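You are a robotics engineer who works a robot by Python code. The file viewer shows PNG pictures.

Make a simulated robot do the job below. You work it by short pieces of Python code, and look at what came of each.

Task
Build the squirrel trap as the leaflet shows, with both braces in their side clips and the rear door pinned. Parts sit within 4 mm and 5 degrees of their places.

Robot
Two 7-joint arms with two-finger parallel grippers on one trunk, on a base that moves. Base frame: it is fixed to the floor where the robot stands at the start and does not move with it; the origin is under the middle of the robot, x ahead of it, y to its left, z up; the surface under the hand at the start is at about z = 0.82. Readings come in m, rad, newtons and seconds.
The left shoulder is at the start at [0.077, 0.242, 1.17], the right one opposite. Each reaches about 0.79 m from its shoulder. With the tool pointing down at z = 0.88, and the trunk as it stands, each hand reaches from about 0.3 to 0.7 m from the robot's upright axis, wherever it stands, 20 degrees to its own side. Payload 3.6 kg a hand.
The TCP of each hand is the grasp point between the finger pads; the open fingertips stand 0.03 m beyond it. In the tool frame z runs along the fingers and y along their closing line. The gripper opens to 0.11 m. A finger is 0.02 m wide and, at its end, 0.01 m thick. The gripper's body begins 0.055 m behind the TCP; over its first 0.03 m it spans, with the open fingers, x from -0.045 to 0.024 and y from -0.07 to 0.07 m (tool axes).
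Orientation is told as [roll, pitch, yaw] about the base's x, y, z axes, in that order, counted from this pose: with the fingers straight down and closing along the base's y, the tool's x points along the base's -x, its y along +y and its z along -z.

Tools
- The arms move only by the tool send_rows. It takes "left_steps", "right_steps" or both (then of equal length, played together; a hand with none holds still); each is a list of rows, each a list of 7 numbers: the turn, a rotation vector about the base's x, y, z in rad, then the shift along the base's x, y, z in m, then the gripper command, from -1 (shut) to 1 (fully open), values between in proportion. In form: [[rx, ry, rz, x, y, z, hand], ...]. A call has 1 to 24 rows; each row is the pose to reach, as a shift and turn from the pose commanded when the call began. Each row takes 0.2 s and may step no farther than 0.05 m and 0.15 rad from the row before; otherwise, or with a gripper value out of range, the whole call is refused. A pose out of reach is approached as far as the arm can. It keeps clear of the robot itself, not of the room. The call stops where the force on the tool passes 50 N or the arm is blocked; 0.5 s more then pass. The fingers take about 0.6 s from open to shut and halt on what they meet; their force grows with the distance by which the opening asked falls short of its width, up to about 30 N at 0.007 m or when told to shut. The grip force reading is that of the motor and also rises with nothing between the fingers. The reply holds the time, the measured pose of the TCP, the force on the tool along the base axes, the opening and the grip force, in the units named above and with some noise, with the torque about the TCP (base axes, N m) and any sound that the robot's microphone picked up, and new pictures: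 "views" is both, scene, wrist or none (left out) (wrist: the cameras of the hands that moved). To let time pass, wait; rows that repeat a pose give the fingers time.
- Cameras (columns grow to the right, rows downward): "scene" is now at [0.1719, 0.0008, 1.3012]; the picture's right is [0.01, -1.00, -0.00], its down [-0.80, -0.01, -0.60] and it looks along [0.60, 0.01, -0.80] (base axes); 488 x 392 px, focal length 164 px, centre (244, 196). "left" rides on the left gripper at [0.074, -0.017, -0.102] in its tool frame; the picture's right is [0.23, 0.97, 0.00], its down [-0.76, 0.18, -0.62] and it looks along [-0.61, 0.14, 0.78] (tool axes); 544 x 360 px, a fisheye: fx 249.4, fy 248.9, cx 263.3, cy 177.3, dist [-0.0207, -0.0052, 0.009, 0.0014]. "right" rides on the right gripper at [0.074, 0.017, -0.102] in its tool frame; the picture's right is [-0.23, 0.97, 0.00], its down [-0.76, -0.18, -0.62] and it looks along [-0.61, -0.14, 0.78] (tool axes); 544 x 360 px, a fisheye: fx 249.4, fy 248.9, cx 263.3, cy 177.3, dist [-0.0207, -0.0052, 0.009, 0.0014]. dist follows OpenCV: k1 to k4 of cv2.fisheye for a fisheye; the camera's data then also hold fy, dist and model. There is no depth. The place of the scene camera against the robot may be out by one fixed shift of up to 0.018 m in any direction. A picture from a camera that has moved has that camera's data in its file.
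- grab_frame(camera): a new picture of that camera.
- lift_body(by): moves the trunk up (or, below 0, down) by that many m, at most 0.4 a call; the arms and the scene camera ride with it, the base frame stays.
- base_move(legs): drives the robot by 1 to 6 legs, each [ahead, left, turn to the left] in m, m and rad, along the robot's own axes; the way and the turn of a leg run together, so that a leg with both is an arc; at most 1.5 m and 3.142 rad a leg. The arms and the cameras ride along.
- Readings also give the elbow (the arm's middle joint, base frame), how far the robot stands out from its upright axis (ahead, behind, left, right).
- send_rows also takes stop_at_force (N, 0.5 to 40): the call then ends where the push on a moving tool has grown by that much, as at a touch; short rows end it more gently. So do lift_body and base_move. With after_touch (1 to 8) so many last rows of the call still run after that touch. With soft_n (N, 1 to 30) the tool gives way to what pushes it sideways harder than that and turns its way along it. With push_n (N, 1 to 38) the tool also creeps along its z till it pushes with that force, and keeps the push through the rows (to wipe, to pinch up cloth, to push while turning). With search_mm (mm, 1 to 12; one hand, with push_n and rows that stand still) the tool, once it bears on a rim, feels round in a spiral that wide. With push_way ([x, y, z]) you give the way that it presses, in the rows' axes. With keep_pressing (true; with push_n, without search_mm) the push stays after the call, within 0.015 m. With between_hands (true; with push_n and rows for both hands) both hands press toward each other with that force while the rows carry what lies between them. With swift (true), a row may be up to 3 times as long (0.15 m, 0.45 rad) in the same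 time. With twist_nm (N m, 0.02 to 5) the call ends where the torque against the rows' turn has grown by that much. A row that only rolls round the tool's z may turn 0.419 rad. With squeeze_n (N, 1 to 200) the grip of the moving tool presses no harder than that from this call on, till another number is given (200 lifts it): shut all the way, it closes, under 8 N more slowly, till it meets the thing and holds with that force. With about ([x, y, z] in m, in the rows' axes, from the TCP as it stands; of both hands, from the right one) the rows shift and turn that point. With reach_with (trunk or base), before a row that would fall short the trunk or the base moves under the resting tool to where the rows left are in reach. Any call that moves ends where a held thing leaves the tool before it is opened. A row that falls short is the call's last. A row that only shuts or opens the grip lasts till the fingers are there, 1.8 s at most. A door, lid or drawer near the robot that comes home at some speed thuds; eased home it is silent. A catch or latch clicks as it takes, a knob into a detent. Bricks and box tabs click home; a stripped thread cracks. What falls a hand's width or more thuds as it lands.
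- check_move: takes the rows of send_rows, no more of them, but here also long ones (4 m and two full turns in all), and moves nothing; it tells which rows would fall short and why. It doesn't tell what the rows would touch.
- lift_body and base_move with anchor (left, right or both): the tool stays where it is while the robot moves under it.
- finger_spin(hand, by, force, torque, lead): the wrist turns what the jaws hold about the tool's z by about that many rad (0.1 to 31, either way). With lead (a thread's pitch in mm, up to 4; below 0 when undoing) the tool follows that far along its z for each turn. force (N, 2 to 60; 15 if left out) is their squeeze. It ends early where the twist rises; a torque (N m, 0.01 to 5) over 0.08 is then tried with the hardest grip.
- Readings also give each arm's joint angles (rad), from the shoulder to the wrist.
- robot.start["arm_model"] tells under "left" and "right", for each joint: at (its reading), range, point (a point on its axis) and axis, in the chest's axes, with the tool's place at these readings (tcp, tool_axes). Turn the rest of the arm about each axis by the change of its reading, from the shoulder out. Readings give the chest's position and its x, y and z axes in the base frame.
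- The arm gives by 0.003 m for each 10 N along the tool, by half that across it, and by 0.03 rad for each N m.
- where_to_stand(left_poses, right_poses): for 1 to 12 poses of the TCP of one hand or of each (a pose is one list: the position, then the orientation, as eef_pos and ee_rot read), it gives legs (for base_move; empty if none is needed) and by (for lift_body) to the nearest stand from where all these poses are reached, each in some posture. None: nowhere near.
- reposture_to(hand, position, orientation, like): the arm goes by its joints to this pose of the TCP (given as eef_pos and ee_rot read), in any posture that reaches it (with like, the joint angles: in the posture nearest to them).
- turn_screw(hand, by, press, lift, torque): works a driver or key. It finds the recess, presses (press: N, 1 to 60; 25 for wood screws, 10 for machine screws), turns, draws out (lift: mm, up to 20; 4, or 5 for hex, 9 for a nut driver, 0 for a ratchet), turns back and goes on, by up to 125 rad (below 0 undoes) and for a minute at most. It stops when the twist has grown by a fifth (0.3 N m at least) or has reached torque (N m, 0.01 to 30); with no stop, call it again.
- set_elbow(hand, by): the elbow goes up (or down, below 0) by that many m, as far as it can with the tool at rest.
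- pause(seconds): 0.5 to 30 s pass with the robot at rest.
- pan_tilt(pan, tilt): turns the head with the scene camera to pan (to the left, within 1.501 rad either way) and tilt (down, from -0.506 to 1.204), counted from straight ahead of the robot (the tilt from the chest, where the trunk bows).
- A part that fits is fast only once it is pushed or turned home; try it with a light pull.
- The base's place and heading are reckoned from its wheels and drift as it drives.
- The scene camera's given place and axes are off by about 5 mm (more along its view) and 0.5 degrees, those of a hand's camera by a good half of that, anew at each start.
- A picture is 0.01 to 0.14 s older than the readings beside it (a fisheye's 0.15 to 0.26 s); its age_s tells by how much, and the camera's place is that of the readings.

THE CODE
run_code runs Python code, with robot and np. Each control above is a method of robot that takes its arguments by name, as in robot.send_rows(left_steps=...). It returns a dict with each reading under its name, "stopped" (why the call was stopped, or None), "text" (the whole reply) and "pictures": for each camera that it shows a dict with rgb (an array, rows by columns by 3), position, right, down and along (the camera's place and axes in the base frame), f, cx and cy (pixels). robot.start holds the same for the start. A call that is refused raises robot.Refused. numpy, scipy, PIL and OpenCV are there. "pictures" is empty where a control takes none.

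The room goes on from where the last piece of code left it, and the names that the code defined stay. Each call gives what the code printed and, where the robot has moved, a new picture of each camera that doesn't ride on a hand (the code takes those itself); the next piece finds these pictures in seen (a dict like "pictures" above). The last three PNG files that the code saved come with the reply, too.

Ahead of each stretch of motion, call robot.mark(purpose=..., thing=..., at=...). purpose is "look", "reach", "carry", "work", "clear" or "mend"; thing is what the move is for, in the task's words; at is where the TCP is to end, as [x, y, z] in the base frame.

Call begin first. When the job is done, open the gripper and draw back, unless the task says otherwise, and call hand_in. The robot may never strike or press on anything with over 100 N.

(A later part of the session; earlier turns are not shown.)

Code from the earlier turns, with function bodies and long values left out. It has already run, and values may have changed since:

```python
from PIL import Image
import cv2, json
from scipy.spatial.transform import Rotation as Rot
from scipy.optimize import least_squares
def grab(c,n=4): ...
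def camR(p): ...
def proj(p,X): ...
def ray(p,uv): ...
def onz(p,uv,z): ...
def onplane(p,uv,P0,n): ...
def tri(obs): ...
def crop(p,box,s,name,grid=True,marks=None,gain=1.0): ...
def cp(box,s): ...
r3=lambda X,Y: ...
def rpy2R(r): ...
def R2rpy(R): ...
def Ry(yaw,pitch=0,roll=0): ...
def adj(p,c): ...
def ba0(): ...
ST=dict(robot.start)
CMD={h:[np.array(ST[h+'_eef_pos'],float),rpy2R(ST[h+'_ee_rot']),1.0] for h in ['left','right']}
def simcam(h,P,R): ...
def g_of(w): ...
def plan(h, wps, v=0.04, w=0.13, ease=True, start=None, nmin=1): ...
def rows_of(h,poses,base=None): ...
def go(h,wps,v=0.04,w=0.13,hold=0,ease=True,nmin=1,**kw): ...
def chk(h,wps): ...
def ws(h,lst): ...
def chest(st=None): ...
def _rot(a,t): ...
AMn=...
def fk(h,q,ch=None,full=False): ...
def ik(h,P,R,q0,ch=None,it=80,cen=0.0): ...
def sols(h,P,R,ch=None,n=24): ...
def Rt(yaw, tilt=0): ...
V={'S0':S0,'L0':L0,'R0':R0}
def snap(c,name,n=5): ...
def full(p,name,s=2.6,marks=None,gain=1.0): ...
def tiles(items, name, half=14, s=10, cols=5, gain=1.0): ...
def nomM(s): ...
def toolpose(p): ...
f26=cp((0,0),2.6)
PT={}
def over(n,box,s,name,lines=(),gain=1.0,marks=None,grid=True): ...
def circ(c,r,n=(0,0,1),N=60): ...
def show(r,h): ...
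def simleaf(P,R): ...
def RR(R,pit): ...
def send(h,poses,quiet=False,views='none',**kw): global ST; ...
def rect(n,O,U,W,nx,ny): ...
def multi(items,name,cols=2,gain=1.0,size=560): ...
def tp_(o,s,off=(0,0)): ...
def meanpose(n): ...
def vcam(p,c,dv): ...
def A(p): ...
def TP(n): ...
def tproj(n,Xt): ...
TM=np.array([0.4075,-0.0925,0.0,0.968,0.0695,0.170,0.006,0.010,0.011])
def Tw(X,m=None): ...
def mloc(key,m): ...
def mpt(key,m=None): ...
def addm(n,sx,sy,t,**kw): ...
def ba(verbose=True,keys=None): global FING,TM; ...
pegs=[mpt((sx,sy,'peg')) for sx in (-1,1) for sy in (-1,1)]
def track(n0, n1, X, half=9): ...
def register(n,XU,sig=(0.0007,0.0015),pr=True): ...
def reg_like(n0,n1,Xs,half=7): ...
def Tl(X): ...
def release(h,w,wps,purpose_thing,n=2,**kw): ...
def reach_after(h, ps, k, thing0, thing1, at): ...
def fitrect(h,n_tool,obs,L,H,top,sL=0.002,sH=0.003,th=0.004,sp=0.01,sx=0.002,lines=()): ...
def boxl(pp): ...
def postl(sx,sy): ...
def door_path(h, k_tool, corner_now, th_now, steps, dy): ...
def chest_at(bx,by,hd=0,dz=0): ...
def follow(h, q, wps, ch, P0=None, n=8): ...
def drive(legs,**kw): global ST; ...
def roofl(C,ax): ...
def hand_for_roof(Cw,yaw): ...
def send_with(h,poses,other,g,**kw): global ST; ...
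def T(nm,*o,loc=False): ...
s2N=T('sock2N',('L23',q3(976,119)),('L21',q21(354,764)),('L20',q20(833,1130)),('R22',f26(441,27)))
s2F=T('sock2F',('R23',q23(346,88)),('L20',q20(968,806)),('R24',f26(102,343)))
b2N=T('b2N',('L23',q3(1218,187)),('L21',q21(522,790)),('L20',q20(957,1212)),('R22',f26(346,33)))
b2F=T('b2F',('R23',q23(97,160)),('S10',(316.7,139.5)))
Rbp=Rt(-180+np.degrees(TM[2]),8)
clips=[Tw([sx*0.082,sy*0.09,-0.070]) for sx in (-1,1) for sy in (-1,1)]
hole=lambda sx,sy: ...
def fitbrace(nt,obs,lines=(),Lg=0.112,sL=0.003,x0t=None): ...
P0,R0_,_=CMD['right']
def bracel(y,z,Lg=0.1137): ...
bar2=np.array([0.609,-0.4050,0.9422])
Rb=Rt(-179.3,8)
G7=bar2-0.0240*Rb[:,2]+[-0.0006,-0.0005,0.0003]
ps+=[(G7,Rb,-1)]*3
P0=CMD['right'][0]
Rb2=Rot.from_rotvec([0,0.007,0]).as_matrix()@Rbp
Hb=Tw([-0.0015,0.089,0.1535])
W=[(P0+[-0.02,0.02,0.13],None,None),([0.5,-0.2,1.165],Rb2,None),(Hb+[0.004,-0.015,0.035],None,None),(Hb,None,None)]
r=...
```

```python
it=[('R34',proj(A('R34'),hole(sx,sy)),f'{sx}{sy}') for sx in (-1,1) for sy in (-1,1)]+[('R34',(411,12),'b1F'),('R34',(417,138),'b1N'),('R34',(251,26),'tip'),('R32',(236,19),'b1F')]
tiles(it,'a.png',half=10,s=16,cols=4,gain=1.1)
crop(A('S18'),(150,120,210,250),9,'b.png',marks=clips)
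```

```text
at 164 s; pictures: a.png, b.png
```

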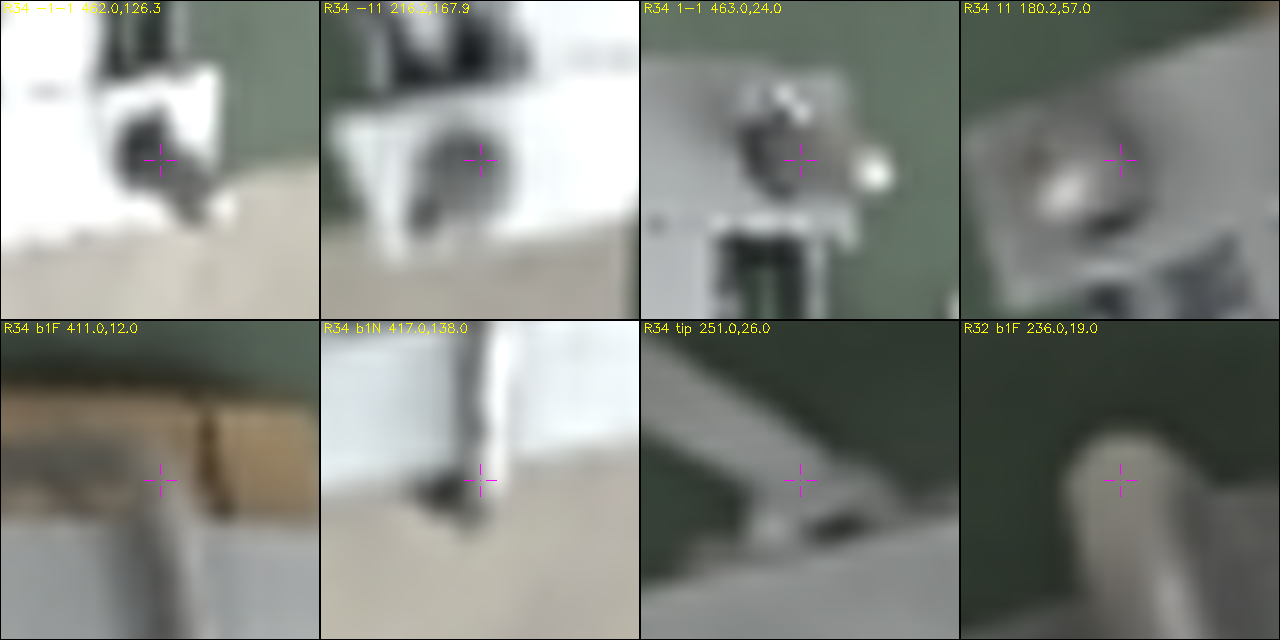

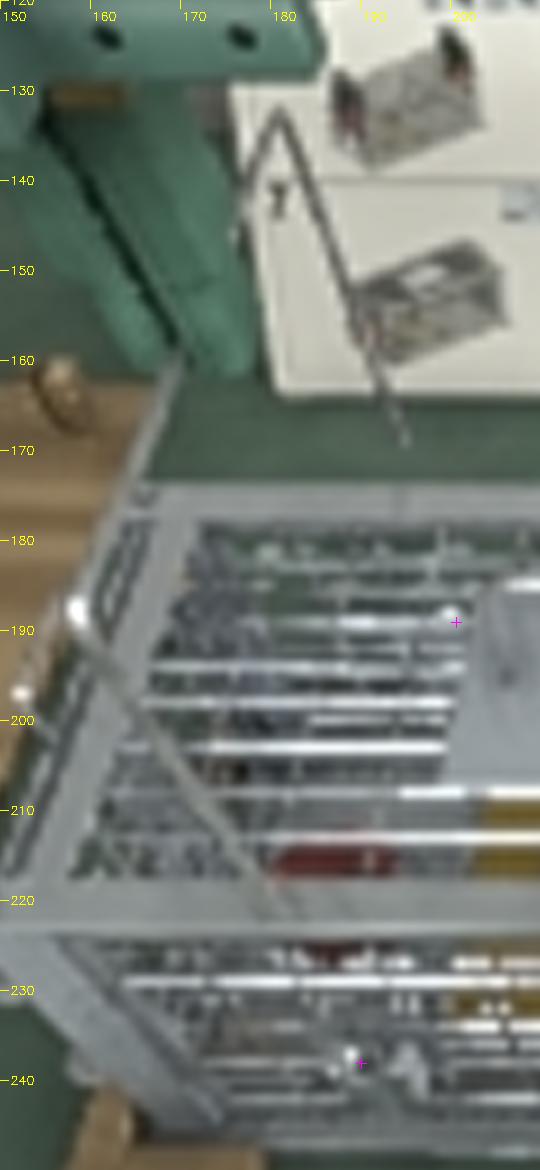

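```python
register('R34',[(hole(-1,-1),(461.0,125.8)),(hole(-1,1),(215.4,168.9)),(hole(1,-1),(461.7,23.4)),(hole(1,1),(178.4,57.9))],sig=(0.001,0.002))
q=tp_((150,120),9)
BT=fitbrace('R34',[('R34',(1,1),(250.6,25.6)),('R34',(1,0),(229.0,14.3)),('S18',(1,1),q(406,443)),('S18',(1,0),q(280,110)),('S18',(-1,0),q(75,615))],[('R34',(1,0),(-1,0),(239.5,59.5)),('R34',(1,0),(-1,0),f26(668,325)),('S18',(-1,0),(-1,1),q(243,862)),('S18',(-1,0),(-1,1),q(150,725))],Lg=0.1137,sL=0.001)
print('clip FL seen at',Tl(onz(A('R34'),(252.8,29.2),TM[3]-0.070))*1000)
T('brace1 far corner',('R34',(410.3,11.5)),('R32',(236,19.3)),loc=True)
```

```text
R34 dv [ 0.1 -0.9 -0.3 -3.3 -0.1 -2.6] res [ 0.1  0.1 -0.3 -0.3  0.   0.1  0.2  0. ]
fit [-0.0002  0.     -0.0009 -0.0309  0.0098 -0.0012  0.1131  0.1618] res [-0.  -0.  -1.3 -0.  -0.1  0.4  0.1 -0.  -0.5  0.2  0.4  0.1  0.1 -0.2]
(1, 0) [ 81.1318  90.9917 129.4162]
(-1, 0) [-80.6424  90.018  129.9628]
(1, 1) [80.7729 87.1521 16.3545]
(-1, 1) [-81.0013  86.1784  16.9011]
clip FL seen at [ 82.0923  90.2557 -70.    ]
brace1 far corner [ 80.8538 -89.5913   3.3804] [[-0.02, -0.46], [0.16, 0.78]]
at 164 s; pictures: none, as the robot has not moved
```

```python
P0,R0_,_=CMD['right']; barc=(BT[(1,0)]+BT[(-1,0)])/2
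Rn=Rot.from_rotvec([0.033,-0.002,-0.004]).as_matrix()@R0_; Pn=P0+R0_@barc+[-0.0003,-0.0003,0]-Rn@barc; print(Pn)
r=go('right',[(Pn+[0,0,-0.008],Rn,None),([Pn[0],Pn[1],1.043],Rn,None)],v=0.008,w=0.02,ease=False,stop_at_force=4,hold=1)
p=snap('right','R35'); print(Tl(TP('R35')[0])*1000); p=snap('scene','S19'); p=snap('left','L29')
crop(A('R35'),(215,0,285,60),14,'b.png',marks=clips,gain=1.2); crop(A('S19'),(160,195,210,250),16,'c.png',marks=clips); crop(A('L29'),(130,130,200,215),11,'a.png',marks=clips)
```

```text
[ 0.4042 -0.0041  1.1193]
t=167.2 right P=[ 0.4046 -0.002   1.0421] cmd=[ 0.4042 -0.0041  1.043 ] rpy=[  -1.89    7.51 -179.85] F=[-0.3, -0.3, -0.6] T=[0.02, 0.02, 0.0] open=0.0025 gf=30.2 q=[1.937, -0.199, -1.595, 1.443, -2.068, 1.826, 1.065]
  | right joints allow a turn about the tool's z of: [2.269, -4.014]
[-0.9554 89.7374 76.1897]
at 167 s; pictures: scene, b.png, c.png, a.png
```

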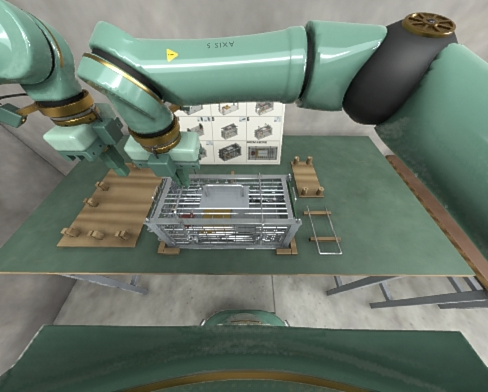

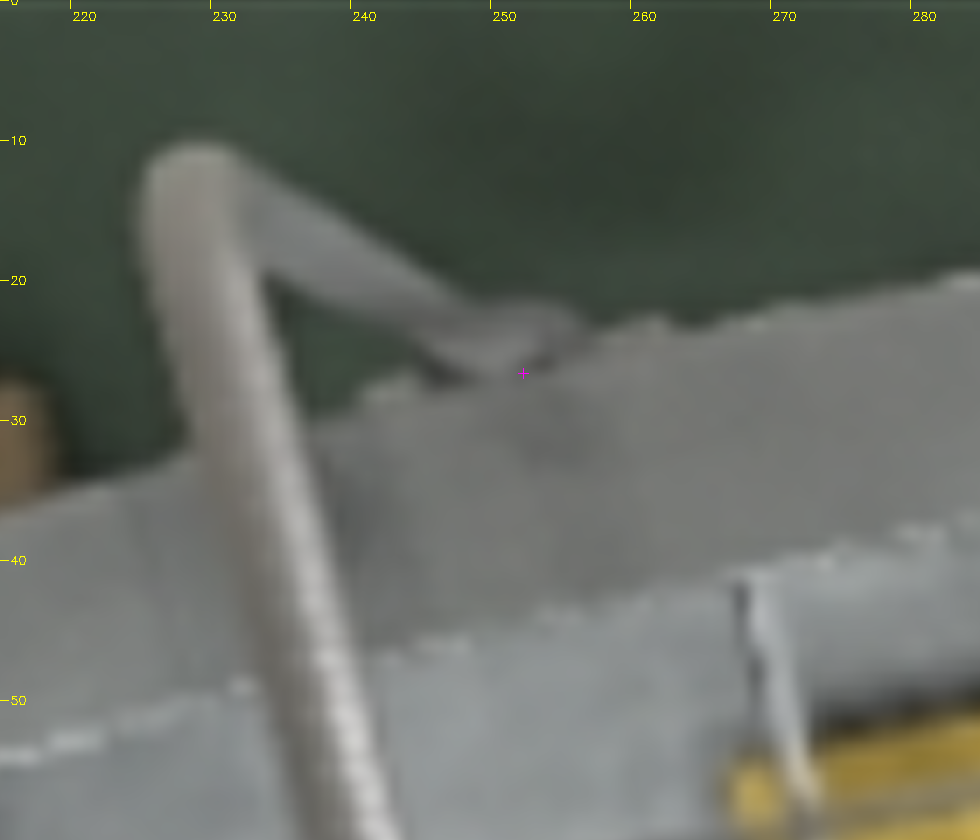

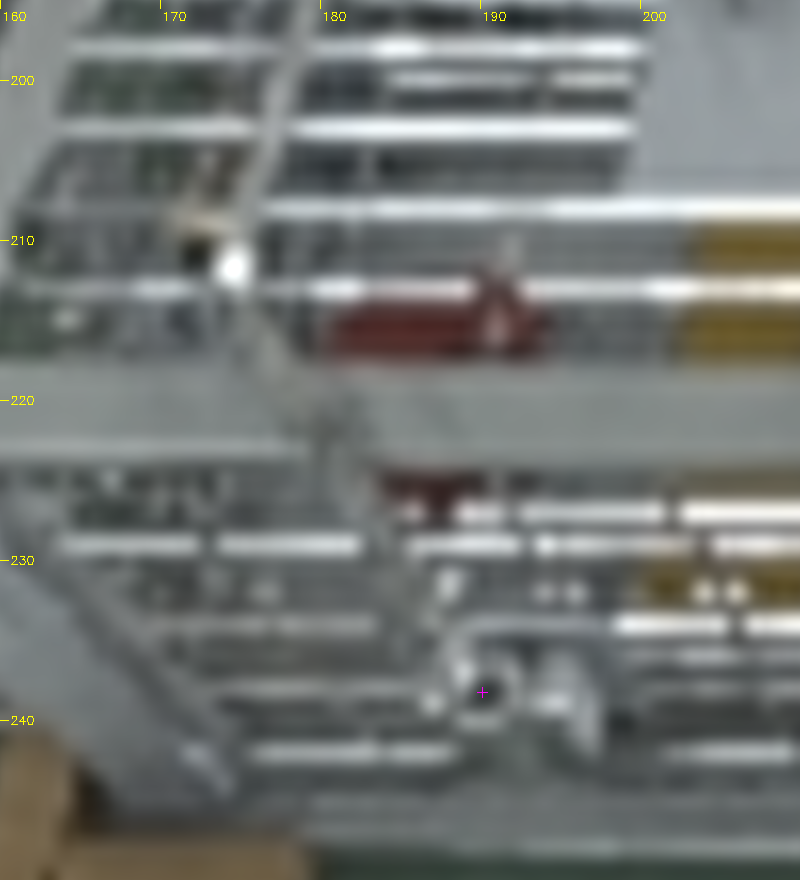

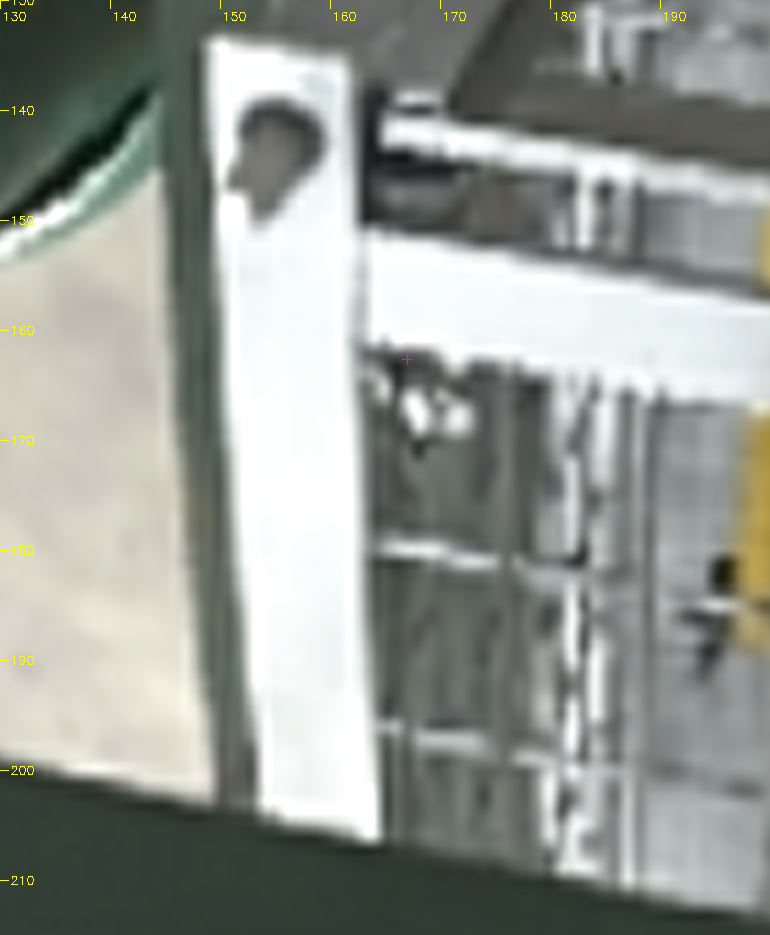

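```python
P0=CMD['right'][0]+[-0.0004,-0.0003,0]
r=go('right',[(P0+[0,0,-0.005],None,None),([P0[0],P0[1],1.0025],None,None)],v=0.004,ease=False,stop_at_force=5)
p=snap('right','R36'); print(Tl(TP('R36')[0])*1000); p=snap('scene','S20')
crop(A('R36'),(215,0,285,60),14,'b.png',marks=clips,gain=1.2); crop(A('S20'),(160,195,210,250),16,'c.png')
```

```text
t=169.8 right P=[ 0.4041 -0.0038  1.0009] cmd=[ 0.4038 -0.0044  1.0025] rpy=[  -1.89    7.51 -179.85] F=[0.2, 0.0, -1.3] T=[-0.01, 0.05, -0.01] open=0.0025 gf=30.1 q=[1.859, -0.195, -1.646, 1.468, -2.112, 1.763, 1.117]
  | right joints allow a turn about the tool's z of: [2.269, -4.189]
[-1.2602 88.7728 34.9322]
at 170 s; pictures: scene, b.png, c.png
```

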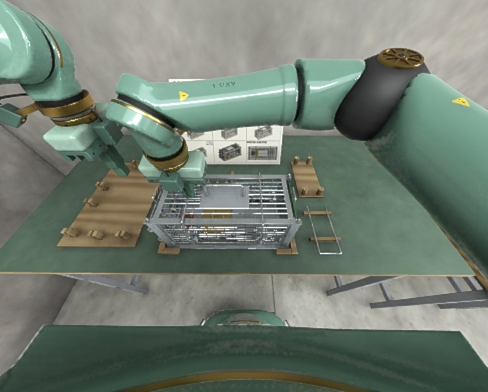

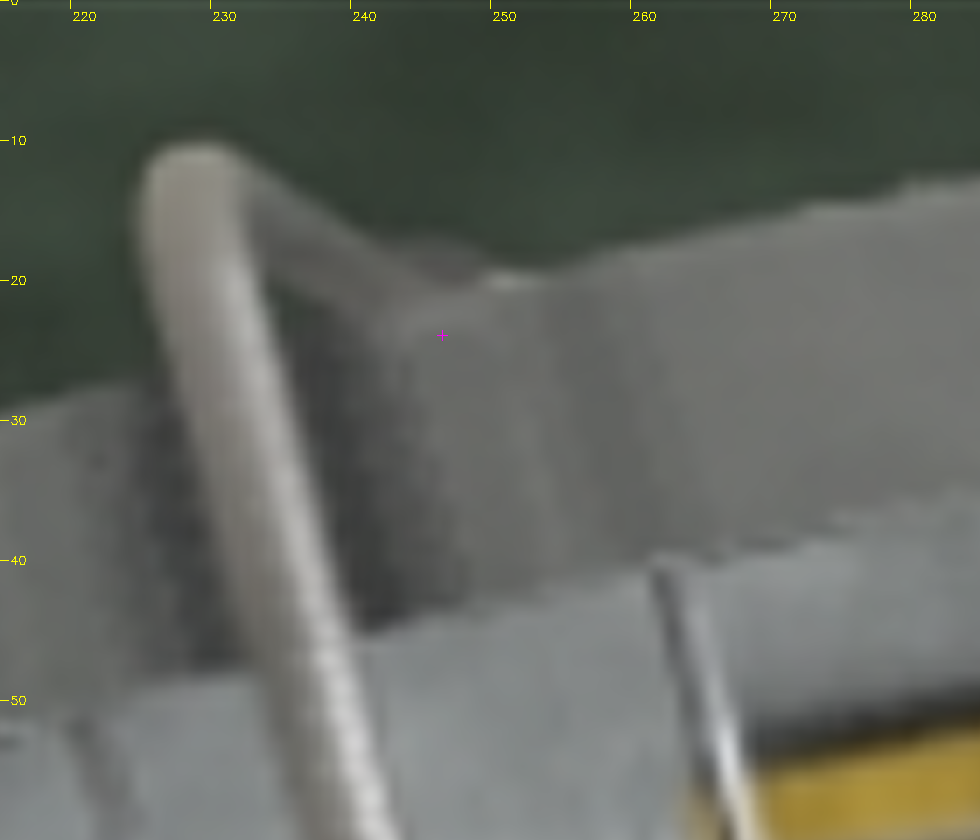

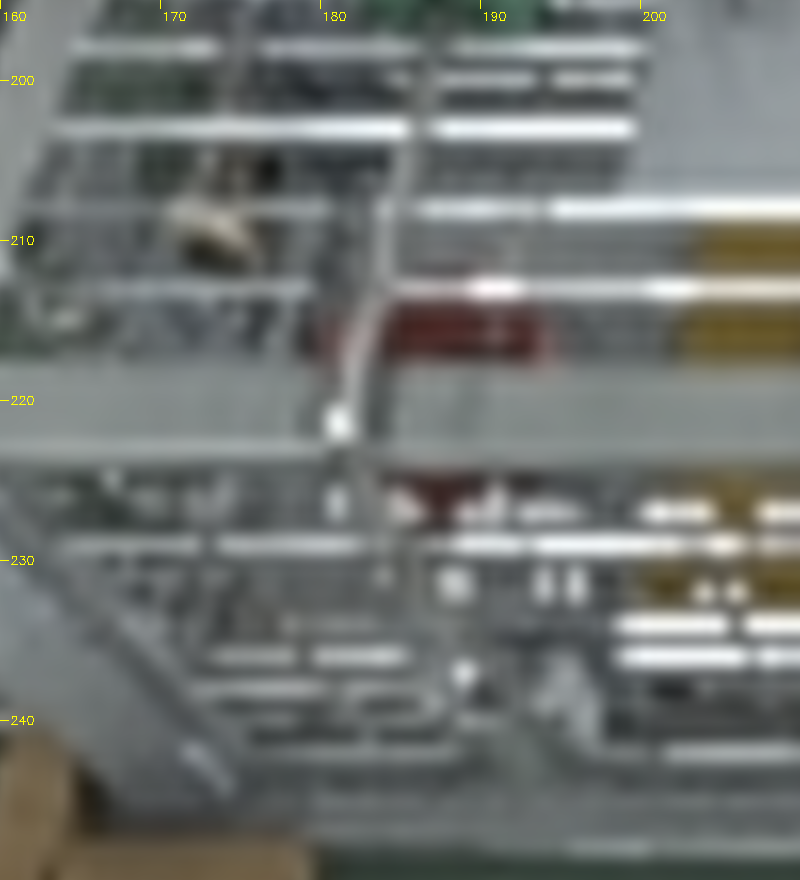

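```python
P0,R0_,_=CMD['right']; Rq=np.array([0.40,-0.40,1.12])
W=[(P0+[0,-0.003,0.06],None,None),([0.41,-0.2,1.11],Rt(-170,4),None),(Rq,Ry(-160),g_of(0.06))]
chk('right',W)
robot.mark(purpose='clear',thing='second brace',at=[float(a) for a in Rq])
ps=release('right',0.02,W,'',v=0.04); ps+=[ps[-1]]
r=send('right',ps)
p=snap('right','R37'); p=snap('scene','S21'); p=snap('left','L30')
over('R37',(0,0,544,260),2.6,'a.png',bracel(-0.09,0.0045)+bracel(0.09,0.0045)); crop(A('S21'),(135,160,315,255),8,'c.png')
t=30; st,ct=np.sin(np.radians(t)),np.cos(np.radians(t)); qL=np.array(ST['left_joint angles'])
pk=np.array([0.309,-0.383,0.839])-0.023*np.array([0,st,-ct]); ins=np.array([0.156,0.0905,0.895])+0.023*np.array([0,ct,st])
ch=chest_at(-0.08,-0.42)
o=follow('left',qL,[(pk+[0,0,0.2],Rt(-90,15)),(pk,Rt(-90,t)),(pk+[0,0.03,0.2],Rt(-90,t-20))],ch); print([(float(a[0]),float(a[1]),a[2]) for a in o])
for bx,by in [(-0.2,-0.05),(-0.2,0.0),(-0.25,0.0),(-0.22,0.05)]:
    ch=chest_at(bx,by)
    oo=follow('left',o[-1][2],[(ins+[-0.01,0,0.05],Rt(-90,t-80)),(ins,Rt(-90,t-90)),(ins+[0.17,0,0],Rt(-90,t-90))],ch,n=6)
    print(bx,by,[(float(a[0]),float(a[1])) for a in oo],oo[1][2],oo[2][2],fk('left',oo[1][2],ch,True)[3][3],fk('left',oo[2][2],ch,True)[3][3])
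```

```text
every row is in reach
t=174.1 right P=[ 0.4004 -0.3993  1.1195] cmd=[ 0.4  -0.4   1.12] rpy=[   0.     -0.06 -159.63] F=[0.2, 0.6, -0.2] T=[-0.03, -0.02, -0.04] open=0.0598 gf=0.1 q=[2.238, 1.014, -1.702, 2.096, -1.902, 2.1, 0.017]
  | right joints allow a turn about the tool's z of: [3.316, -2.967]
[(0.0, 0.26, array([ 2.19,  0.14, -1.8 ,  1.81,  2.61, -1.93,  0.62])), (0.0, 0.34, array([ 1.68, -0.06, -1.99,  1.58,  2.25, -2.06,  0.78])), (0.0, 0.33, array([ 2.11,  0.31, -1.72,  1.94,  2.54, -1.95,  0.64]))]
-0.2 -0.05 [(0.0, 0.19), (0.0, 0.36), (0.0, 0.47)] [ 0.82  1.24 -1.15  2.15  2.3  -0.8  -1.05] [ 0.94  0.75 -0.86  1.45  2.39 -1.37 -0.9 ] [-0.0364  0.4778  1.0777] [0.0612 0.3878 1.0107]
-0.2 0.0 [(0.0, 0.16), (0.0, 0.33), (0.0, 0.56)] [ 0.86  1.1  -1.19  2.19  2.05 -0.74 -0.81] [ 0.98  0.69 -0.96  1.49  2.3  -1.25 -0.86] [-0.0084  0.5071  1.0506] [0.075  0.4215 1.008 ]
-0.25 0.0 [(0.0, 0.34), (0.0, 0.5), (0.0, 0.56)] [ 0.86  0.99 -1.07  2.01  2.14 -0.91 -0.81] [ 1.03  0.51 -0.83  1.2   2.3  -1.46 -0.87] [-0.0387  0.4881  1.032 ] [0.0554 0.3749 1.0029]
-0.22 0.05 [(0.0, 0.24), (0.0, 0.39), (0.0, 0.64)] [ 0.9   0.92 -1.19  2.12  1.87 -0.78 -0.59] [ 1.03  0.54 -0.98  1.39  2.22 -1.23 -0.82] [0.0066 0.5232 1.0221] [0.0811 0.431  1.0021]
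at 174 s; pictures: scene, a.png, c.png
```

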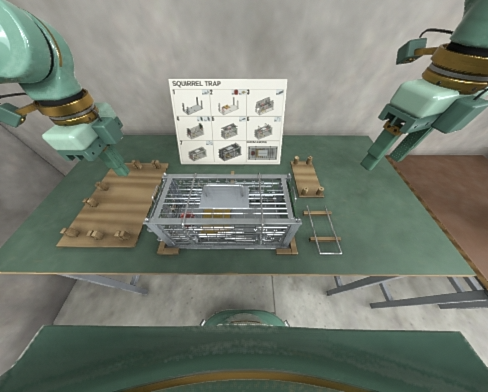

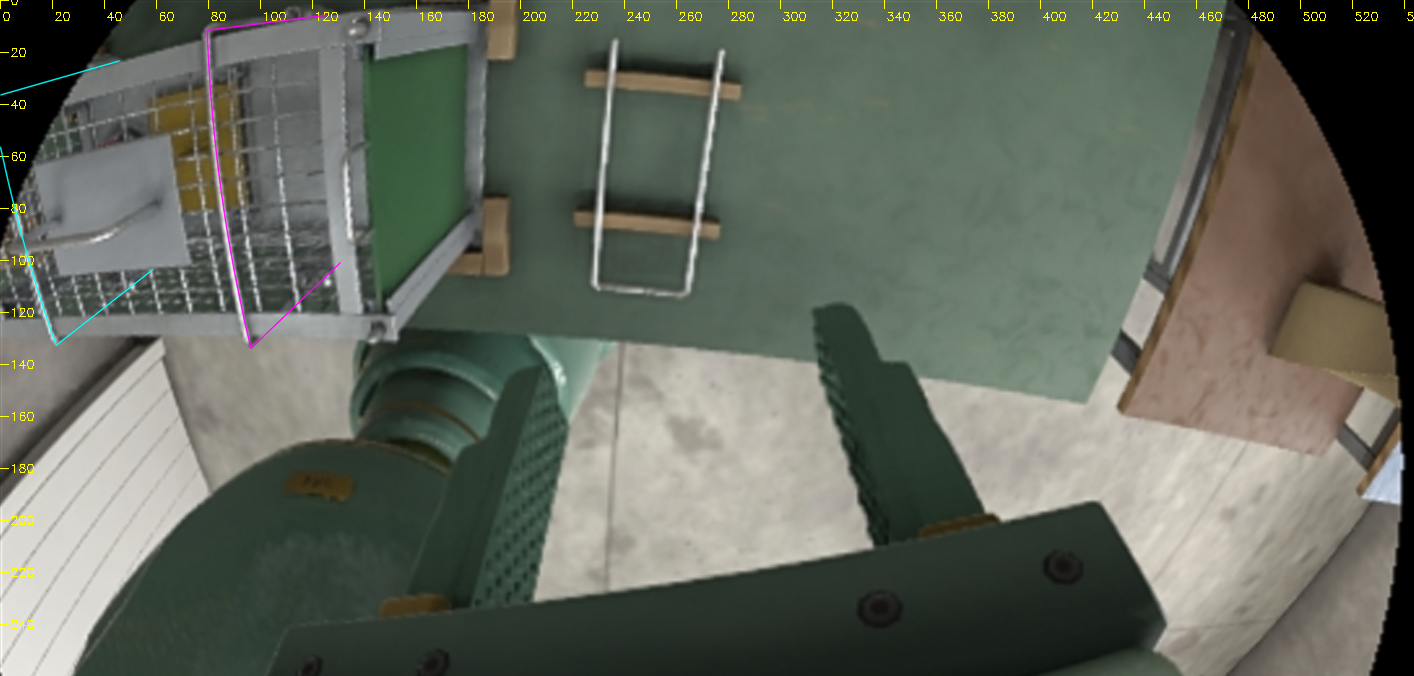

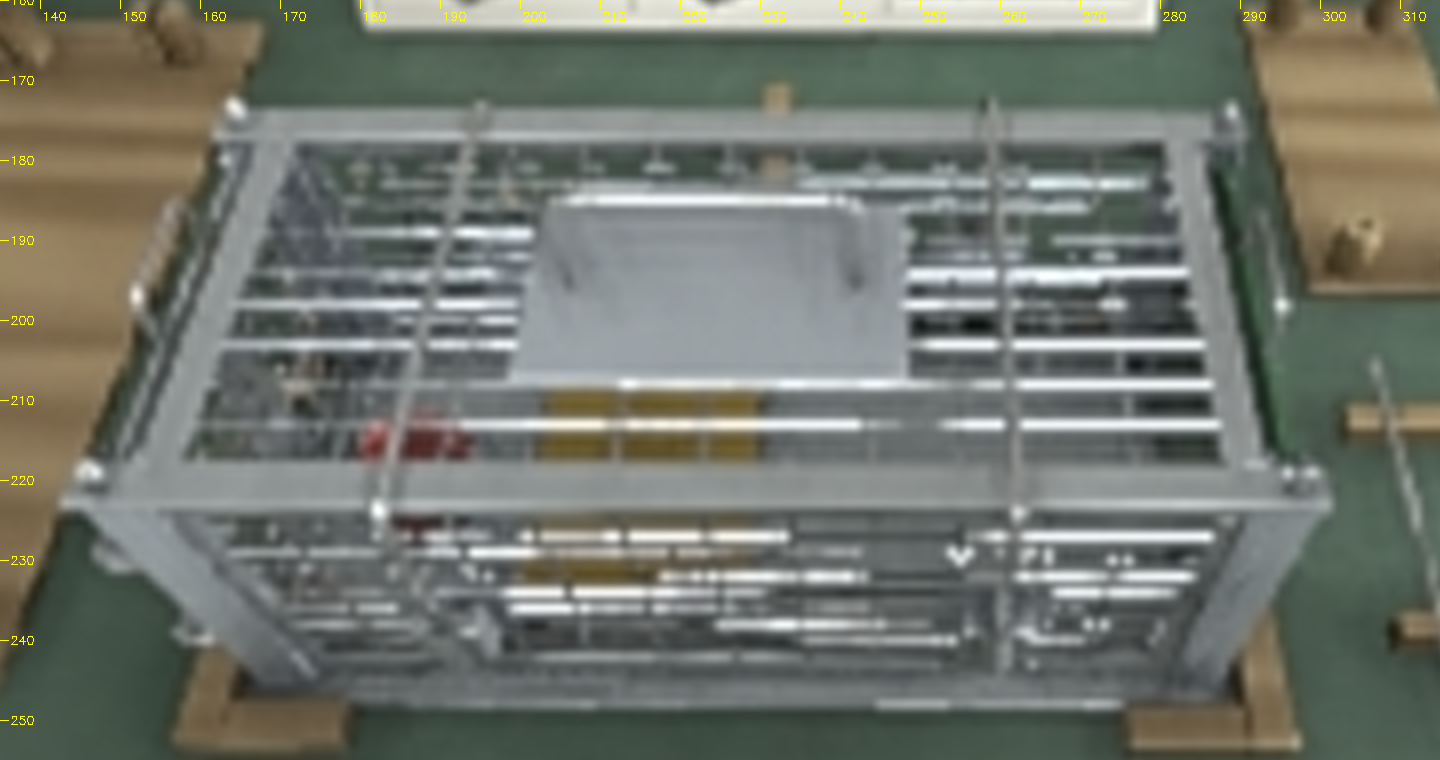

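```python
eye=lambda sx,k:Tw([sx*0.070,0.183,[-0.041,-0.101][k]])
it=[]
for n,lst in [('L24',[(-1,0),(-1,1),(1,1)]),('L30',[(0,0),(0,1),(1,0)]),('R5',[(-1,0),(-1,1),(1,1)]),('L2',[(1,0),(1,1)]),('L17',[(1,0),(0,0),(0,1)]),('R7',[(-1,0),(-1,1)]),('R8',[(1,0),(1,1)]),('L7',[(1,0),(1,1)])]:
    for sx,k in lst: it.append((n,proj(A(n),eye(sx,k)),f'{sx},{k}'))
tiles(it,'a.png',half=20,s=7,cols=5,gain=1.1)
```

```text
at 174 s; pictures: a.png
```

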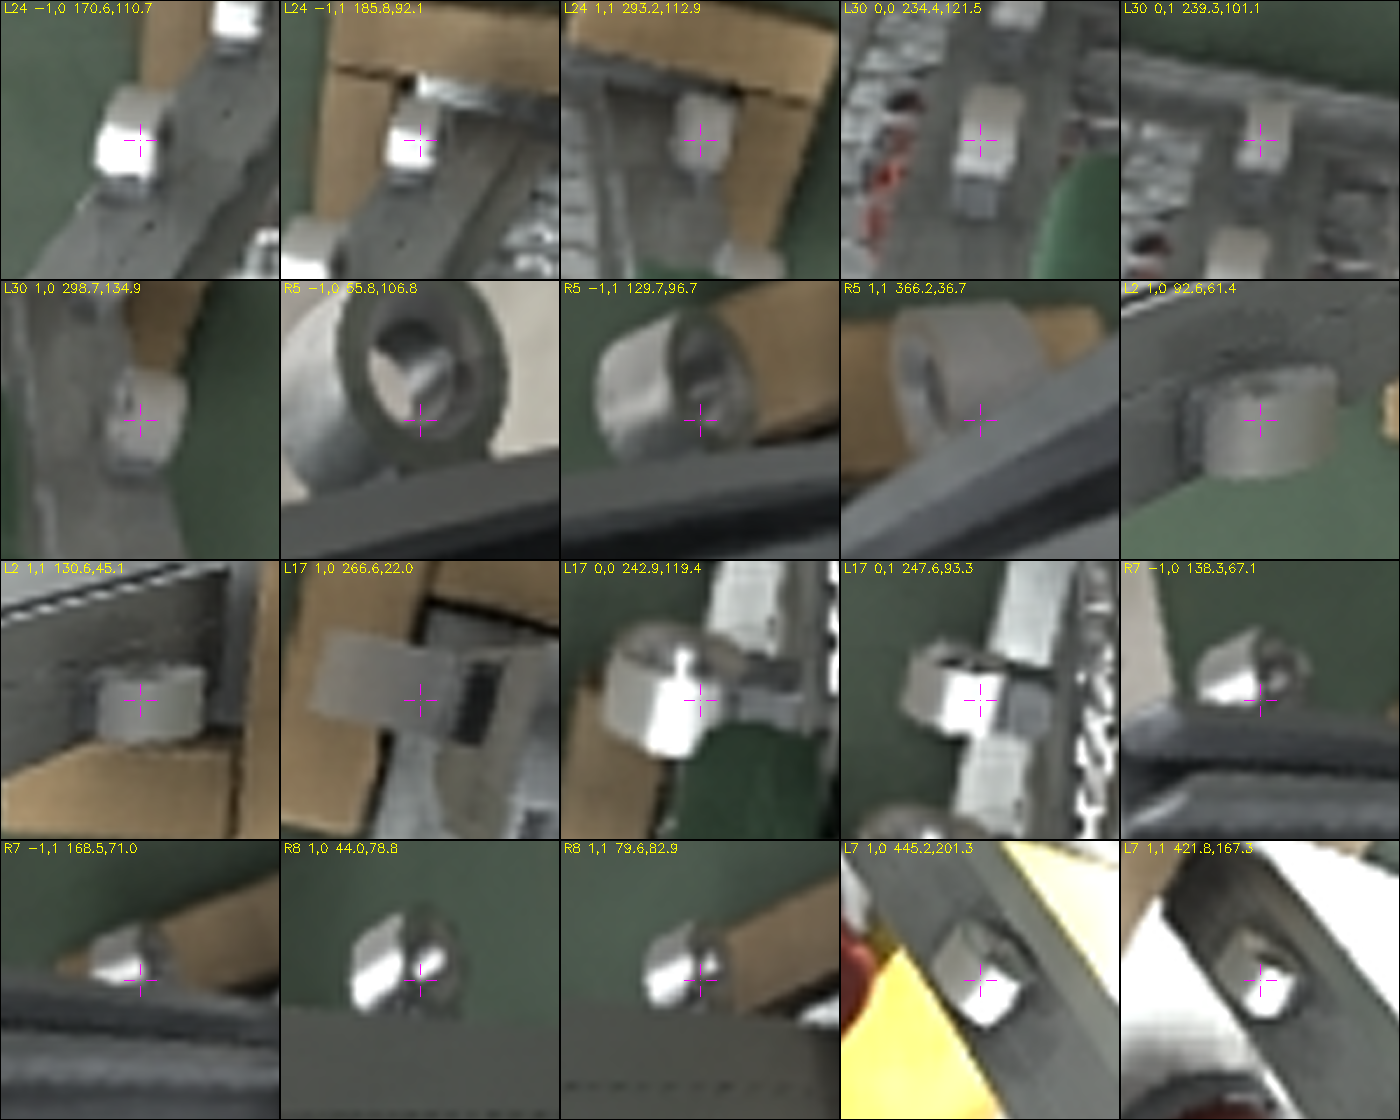

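```python
picks=[(130,133),(136,133),(144,132),(150,131),(146,136),(146,138),(110,107),(115,108),(130,95),(150,141),(151,144),(105,125),(107,130),(115,128),(133,115),(130,125),(128,122),(126,126),(142,132),(135,132)]
EO=[(n,tuple(int(a) for a in lab.split(',')),np.array(uv)+(np.array(pk_)-140)/7) for (n,uv,lab),pk_ in zip(it,picks)]
def fe(x): return np.concatenate([proj(A(n),Tw([sx*x[3]+(x[4] if sx==0 else 0),x[0],x[1+k]]))-uv for n,(sx,k),uv in EO])
s=least_squares(fe,[0.183,-0.041,-0.101,0.07,0],loss='soft_l1',x_scale=1e-3); print(s.x*1000,s.fun.round(1)); EY=s.x
print(Tw([-EY[3],EY[0],EY[1]]),Tw([-EY[3],EY[0],EY[2]]))
for nm,o in [('pinNL',[('R37',f26(594,288)),('R22',f26(407,410)),('L23',f26(820,458)),('R32',f26(1044,377))]),('pinNR',[('R37',f26(689,294)),('R22',f26(499,409)),('L23',f26(920,478)),('R32',f26(1127,367))]),('pinFL',[('R37',f26(615,38)),('R22',f26(359,150)),('L23',f26(945,142)),('R32',f26(1025,77))]),('pinFR',[('R37',f26(723,49)),('R22',f26(469,138)),('L23',f26(1063,194)),('R32',f26(1122,77))])]: PT[nm]=T(nm,*o)
```

```text
[185.7891 -39.1928 -98.7769  70.0478   1.2756] [ 1.  -0.7  0.3 -0.5  0.3 -0.1  0.1 -0.1  0.4 -0.6  0.2 -1.1 -0.1 -0.9  0.5  0.5  1.5  0.8  0.2  0.7 -0.1  0.1  0.6  1.1  1.   0.1  0.7  0.6 -0.8  0.4 -0.1
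 -0.4 -0.  -0.8  0.5 -0.7 -1.   1.9  0.1  1.7]
[0.3355 0.0934 0.9266] [0.3355 0.0934 0.8671]
pinNL [ 0.3091 -0.3542  0.841 ] [[0.67, -0.42], [-0.2, 0.69], [-0.55, 0.63], [-0.35, -0.81]]
pinNR [ 0.3079 -0.4136  0.8382] [[-0.47, 0.69], [0.31, 1.01], [0.2, 0.75], [-0.63, -2.41]]
pinFL [ 0.4681 -0.3528  0.8376] [[0.25, 0.35], [-0.12, 0.56], [0.57, 0.22], [-0.84, -0.93]]
pinFR [ 0.4685 -0.4134  0.837 ] [[-0.04, 0.13], [0.03, 0.02], [0.06, 0.58], [-0.29, -0.6]]
at 174 s; pictures: none, as the robot has not moved
```

```python
import inspect
snap('scene','S22'); full('S22','s22.png')
import os; print(sorted(os.listdir('.'))[:200])
```

```text
['.link', '.mark', '.new', '.shown', 'a.png', 'b.png', 'c.png', 'left0.png', 'now.json', 'pics', 'printed.txt', 'right0.png', 's22.png', 'scene0.png']
at 174 s; pictures: s22.png
```

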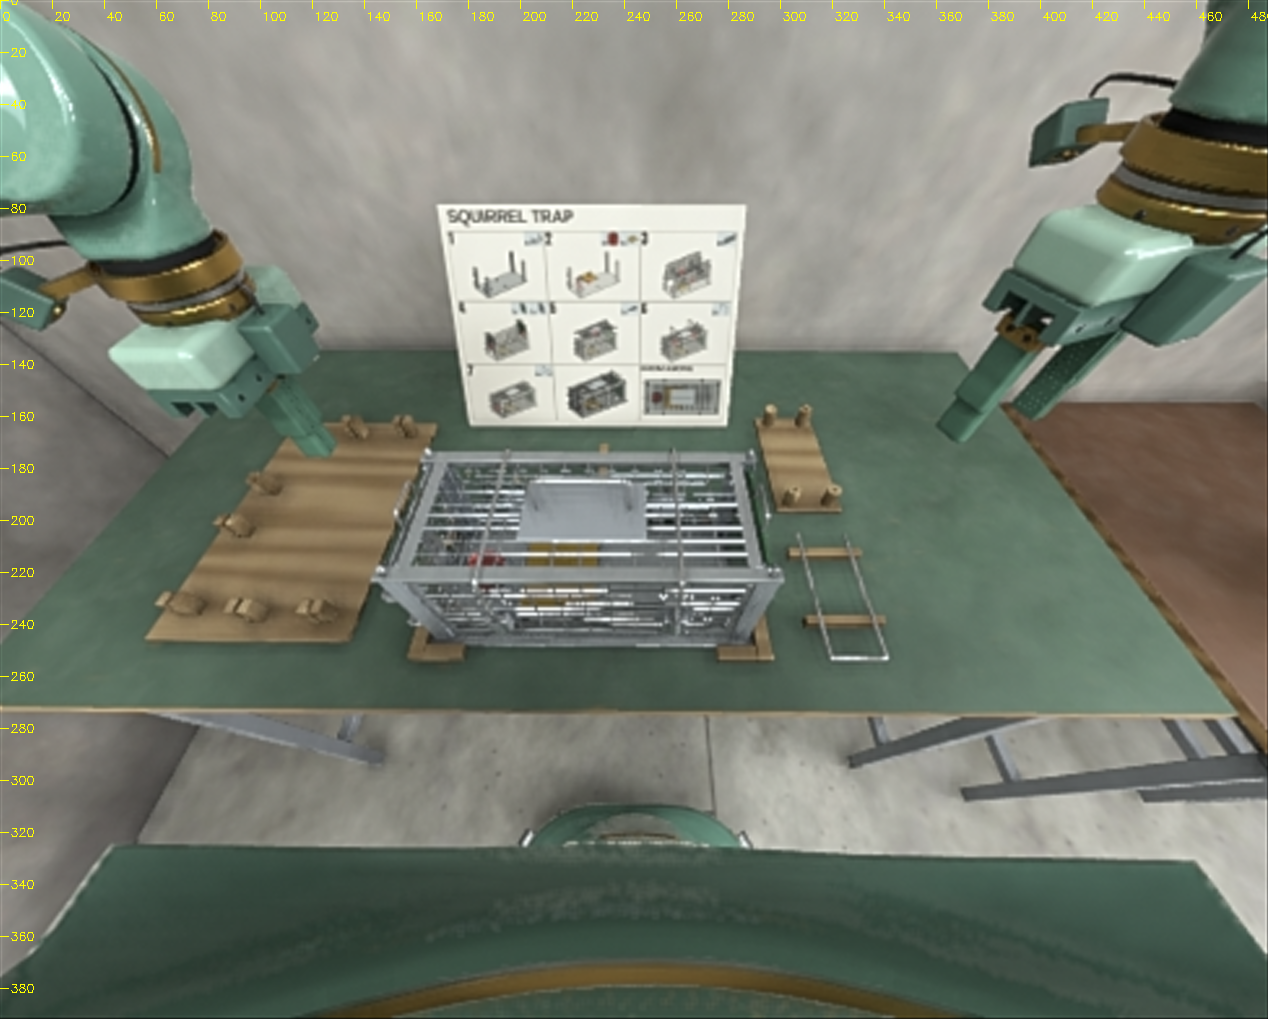

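```python
Rg=Rt(-90,30); Ri=Rt(-90,-60)
print(Rg.round(3),Ri.round(3))
Bp=np.array([0.309,-0.3835,0.839])
Pg=Bp-0.023*Rg[:,2]
print(Pg)
chk('left',[([0.36,-0.1,1.08],Rt(-90,10),None),(Pg-0.08*Rg[:,2]+[0,0,0.05],Rg,None),(Pg,Rg,None)])
def pose6(P,R): return [*map(float,P),*map(float,R2rpy(R))]
print(robot.where_to_stand(left_poses=[pose6(Pg,Rg),pose6(Pg+[0,0,0.2],Rg)])['text'])
Pi=lambda xb:np.array([xb,0.0934,0.897])-0.023*Ri[:,2]
print(robot.where_to_stand(left_poses=[pose6(Pi(0.156),Ri),pose6(Pi(0.31),Ri)])['text'])
print(ST['text'])
```

```text
[[-0.     1.    -0.   ]
 [ 0.866  0.     0.5  ]
 [ 0.5    0.    -0.866]] [[-0.     1.     0.   ]
 [ 0.5    0.    -0.866]
 [-0.866  0.    -0.5  ]]
[ 0.309  -0.395   0.8589]
left hand would fall short: row 12, 13, 14, 15, 16, 17, 18, 19, 20 (row 12: joint 2 at its end (1 is at the shoulder); short by 0.03 m and 0.017 rad; no clear posture reaches the last pose from here; it does with the base 0.0 m ahead and -0.2 to the left; with reach_with the robot looks for a place from which the rows are in reach)
legs: [[0.0, -0.225, 0.0]]
by: 0.0
legs: []
by: 0.0
time_s: 174.1
left_eef_pos: [0.4242, 0.1347, 1.0602]
left_ee_rot: [-0.001, -0.001, -1.568]
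left_force: [0.1, 0.5, 0.2]
left_ft_torque: [0.01, 0.01, 0.0]
left_opening: 0.0001
left_grip_force: 23.2
left_joint angles: [2.257, 1.059, -1.943, 2.068, 2.428, -1.864, -0.019]
left_elbow: [0.2338, 0.3557, 1.2523]
right_eef_pos: [0.4004, -0.3993, 1.1195]
right_ee_rot: [0.0, -0.001, -2.786]
right_force: [0.2, 0.6, -0.2]
right_ft_torque: [-0.03, -0.02, -0.04]
right_opening: 0.0598
right_grip_force: 0.1
right_joint angles: [2.238, 1.014, -1.702, 2.096, -1.902, 2.1, 0.017]
right_elbow: [0.2448, -0.6396, 1.2628]
right joints allow a turn about the tool's z of: [3.316, -2.967]
trunk travel left (down, up): [-0.288, 0.475]
robot x, y, heading: [-0.0042, -0.1465, -0.003]
stands out: [0.499, 0.27, 0.572, 0.557]
chest position: [0.0571, -0.1462, 1.176]
chest axes: [[0.9874, 0.0008, -0.158], [-0.0009, 1.0, 0.0], [0.158, 0.0001, 0.9874]]
head pan, tilt: [0.01, 0.925]
at 174 s; pictures: scene
```

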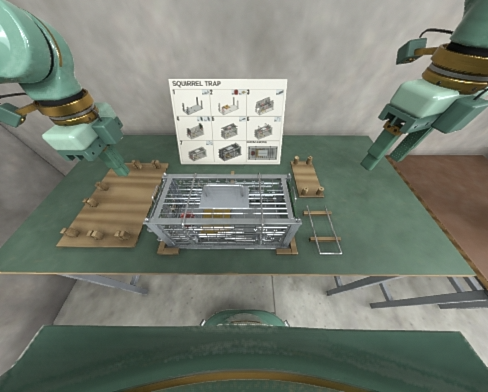

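```python
snap('right','R38'); snap('left','L31')
Image.fromarray(np.vstack([cv2.resize(V[n]['rgb'].astype(np.uint8),None,fx=1.8,fy=1.8,interpolation=cv2.INTER_CUBIC) for n in ['R38','L31']])).save('a.png')
q0=np.array(ST['left_joint angles'])
for st in [(-0.08,-0.42),(-0.04,-0.40),(-0.1,-0.45)]:
    ch=chest_at(*st)
    o=follow('left',q0,[(Pg-0.06*Rg[:,2]+[0,0,0.08],Rg),(Pg,Rg),(Pg+[0,0,0.2],Rg)],ch)
    print(st,o)
    q1=o[-1][2]
    for s2 in [(-0.1,-0.1),(-0.15,-0.05),(-0.2,-0.05),(-0.22,0.0),(-0.25,0.05)]:
        ch2=chest_at(*s2)
        o2=follow('left',q1,[(Pi(0.156),Ri),(Pi(0.24),Ri),(Pi(0.31),Ri)],ch2)
        print('   ',s2,[(a,b) for a,b,c in o2],o2[0][2],o2[-1][2])
print(AMn['left']['rg'])
```

```text
(-0.08, -0.42) [(np.float64(0.0), np.float64(0.22), array([ 2.06, -0.15, -1.94,  1.59,  2.64, -2.08,  0.73])), (np.float64(0.0), np.float64(0.34), array([ 1.66, -0.06, -1.97,  1.58,  2.25, -2.1 ,  0.8 ])), (np.float64(0.0), np.float64(0.06), array([ 2.24, -0.04, -1.91,  1.68,  2.8 , -2.15,  0.71]))]
    (-0.1, -0.1) [(np.float64(25.4), np.float64(0.14)), (np.float64(0.0), np.float64(0.28)), (np.float64(0.0), np.float64(0.38))] [ 1.02  1.61 -1.61  2.37  2.56 -0.66 -1.56] [ 0.68  1.17 -0.84  1.9   2.49 -1.13 -1.06]
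    (-0.15, -0.05) [(np.float64(0.0), np.float64(0.2)), (np.float64(0.0), np.float64(0.48)), (np.float64(0.0), np.float64(0.55))] [ 0.89  1.37 -1.34  2.31  2.28 -0.64 -1.16] [ 0.75  0.91 -0.78  1.76  2.32 -1.25 -0.85]
    (-0.2, -0.05) [(np.float64(0.0), np.float64(0.36)), (np.float64(0.0), np.float64(0.52)), (np.float64(0.0), np.float64(0.56))] [ 0.88  1.26 -1.21  2.15  2.34 -0.78 -1.08] [ 0.8   0.72 -0.66  1.54  2.3  -1.48 -0.79]
    (-0.22, 0.0) [(np.float64(0.0), np.float64(0.39)), (np.float64(0.0), np.float64(0.64)), (np.float64(0.0), np.float64(0.64))] [ 0.9   1.08 -1.18  2.12  2.12 -0.79 -0.83] [ 0.89  0.61 -0.75  1.47  2.22 -1.41 -0.77]
    (-0.25, 0.05) [(np.float64(0.0), np.float64(0.49)), (np.float64(0.0), np.float64(0.73)), (np.float64(0.0), np.float64(0.72))] [ 0.93  0.87 -1.16  2.02  1.97 -0.85 -0.65] [ 0.97  0.44 -0.78  1.31  2.14 -1.41 -0.76]
(-0.04, -0.4) [(np.float64(0.0), np.float64(0.18), array([ 2.08, -0.21, -1.91,  1.64,  2.68, -2.06,  0.83])), (np.float64(0.0), np.float64(0.28), array([ 1.65, -0.13, -1.97,  1.64,  2.29, -2.1 ,  0.93])), (np.float64(0.0), np.float64(0.02), array([ 2.26, -0.09, -1.86,  1.74,  2.84, -2.12,  0.81]))]
    (-0.1, -0.1) [(np.float64(44.0), np.float64(0.14)), (np.float64(0.0), np.float64(0.28)), (np.float64(0.0), np.float64(0.38))] [ 1.02  1.61 -1.61  2.37  2.56 -0.66 -1.56] [ 0.67  1.17 -0.84  1.9   2.48 -1.13 -1.06]
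    (-0.15, -0.05) [(np.float64(0.0), np.float64(0.2)), (np.float64(0.0), np.float64(0.48)), (np.float64(0.0), np.float64(0.55))] [ 0.88  1.37 -1.33  2.31  2.28 -0.64 -1.16] [ 0.75  0.91 -0.78  1.76  2.32 -1.26 -0.85]
    (-0.2, -0.05) [(np.float64(0.0), np.float64(0.36)), (np.float64(0.0), np.float64(0.52)), (np.float64(0.0), np.float64(0.56))] [ 0.87  1.26 -1.21  2.15  2.33 -0.78 -1.08] [ 0.79  0.72 -0.66  1.54  2.3  -1.48 -0.79]
    (-0.22, 0.0) [(np.float64(0.0), np.float64(0.39)), (np.float64(0.0), np.float64(0.64)), (np.float64(0.0), np.float64(0.64))] [ 0.89  1.07 -1.18  2.12  2.11 -0.79 -0.83] [ 0.89  0.61 -0.75  1.47  2.22 -1.41 -0.77]
    (-0.25, 0.05) [(np.float64(0.0), np.float64(0.49)), (np.float64(0.0), np.float64(0.73)), (np.float64(0.0), np.float64(0.72))] [ 0.92  0.87 -1.15  2.02  1.97 -0.85 -0.65] [ 0.97  0.44 -0.78  1.31  2.14 -1.41 -0.76]
(-0.1, -0.45) [(np.float64(0.0), np.float64(0.26), array([ 2.07, -0.06, -1.97,  1.62,  2.6 , -2.07,  0.67])), (np.float64(0.0), np.float64(0.43), array([ 1.67,  0.03, -1.98,  1.6 ,  2.21, -2.08,  0.73])), (np.float64(0.0), np.float64(0.11), array([ 2.24,  0.05, -1.94,  1.71,  2.75, -2.14,  0.64]))]
    (-0.1, -0.1) [(np.float64(13.7), np.float64(0.14)), (np.float64(0.0), np.float64(0.28)), (np.float64(0.0), np.float64(0.37))] [ 1.05  1.61 -1.64  2.37  2.56 -0.66 -1.56] [ 0.68  1.17 -0.85  1.9   2.49 -1.13 -1.07]
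    (-0.15, -0.05) [(np.float64(0.0), np.float64(0.2)), (np.float64(0.0), np.float64(0.48)), (np.float64(0.0), np.float64(0.54))] [ 0.91  1.37 -1.37  2.31  2.29 -0.63 -1.16] [ 0.76  0.91 -0.79  1.76  2.32 -1.25 -0.86]
    (-0.2, -0.05) [(np.float64(0.0), np.float64(0.36)), (np.float64(0.0), np.float64(0.52)), (np.float64(0.0), np.float64(0.56))] [ 0.9   1.26 -1.24  2.15  2.34 -0.77 -1.09] [ 0.8   0.72 -0.66  1.54  2.3  -1.48 -0.8 ]
    (-0.22, 0.0) [(np.float64(0.0), np.float64(0.39)), (np.float64(0.0), np.float64(0.64)), (np.float64(0.0), np.float64(0.64))] [ 0.92  1.08 -1.21  2.12  2.12 -0.77 -0.84] [ 0.89  0.61 -0.76  1.47  2.22 -1.41 -0.77]
    (-0.25, 0.05) [(np.float64(0.0), np.float64(0.49)), (np.float64(0.0), np.float64(0.73)), (np.float64(0.0), np.float64(0.71))] [ 0.94  0.88 -1.18  2.02  1.98 -0.83 -0.66] [ 0.97  0.44 -0.79  1.31  2.15 -1.41 -0.76]
[[-1.1519  2.9671]
 [-0.4014  2.5656]
 [-2.5656  2.5656]
 [ 0.0349  2.5133]
 [-2.8623  2.8623]
 [-2.8623  2.8623]
 [-3.002   3.002 ]]
at 174 s; pictures: a.png
```

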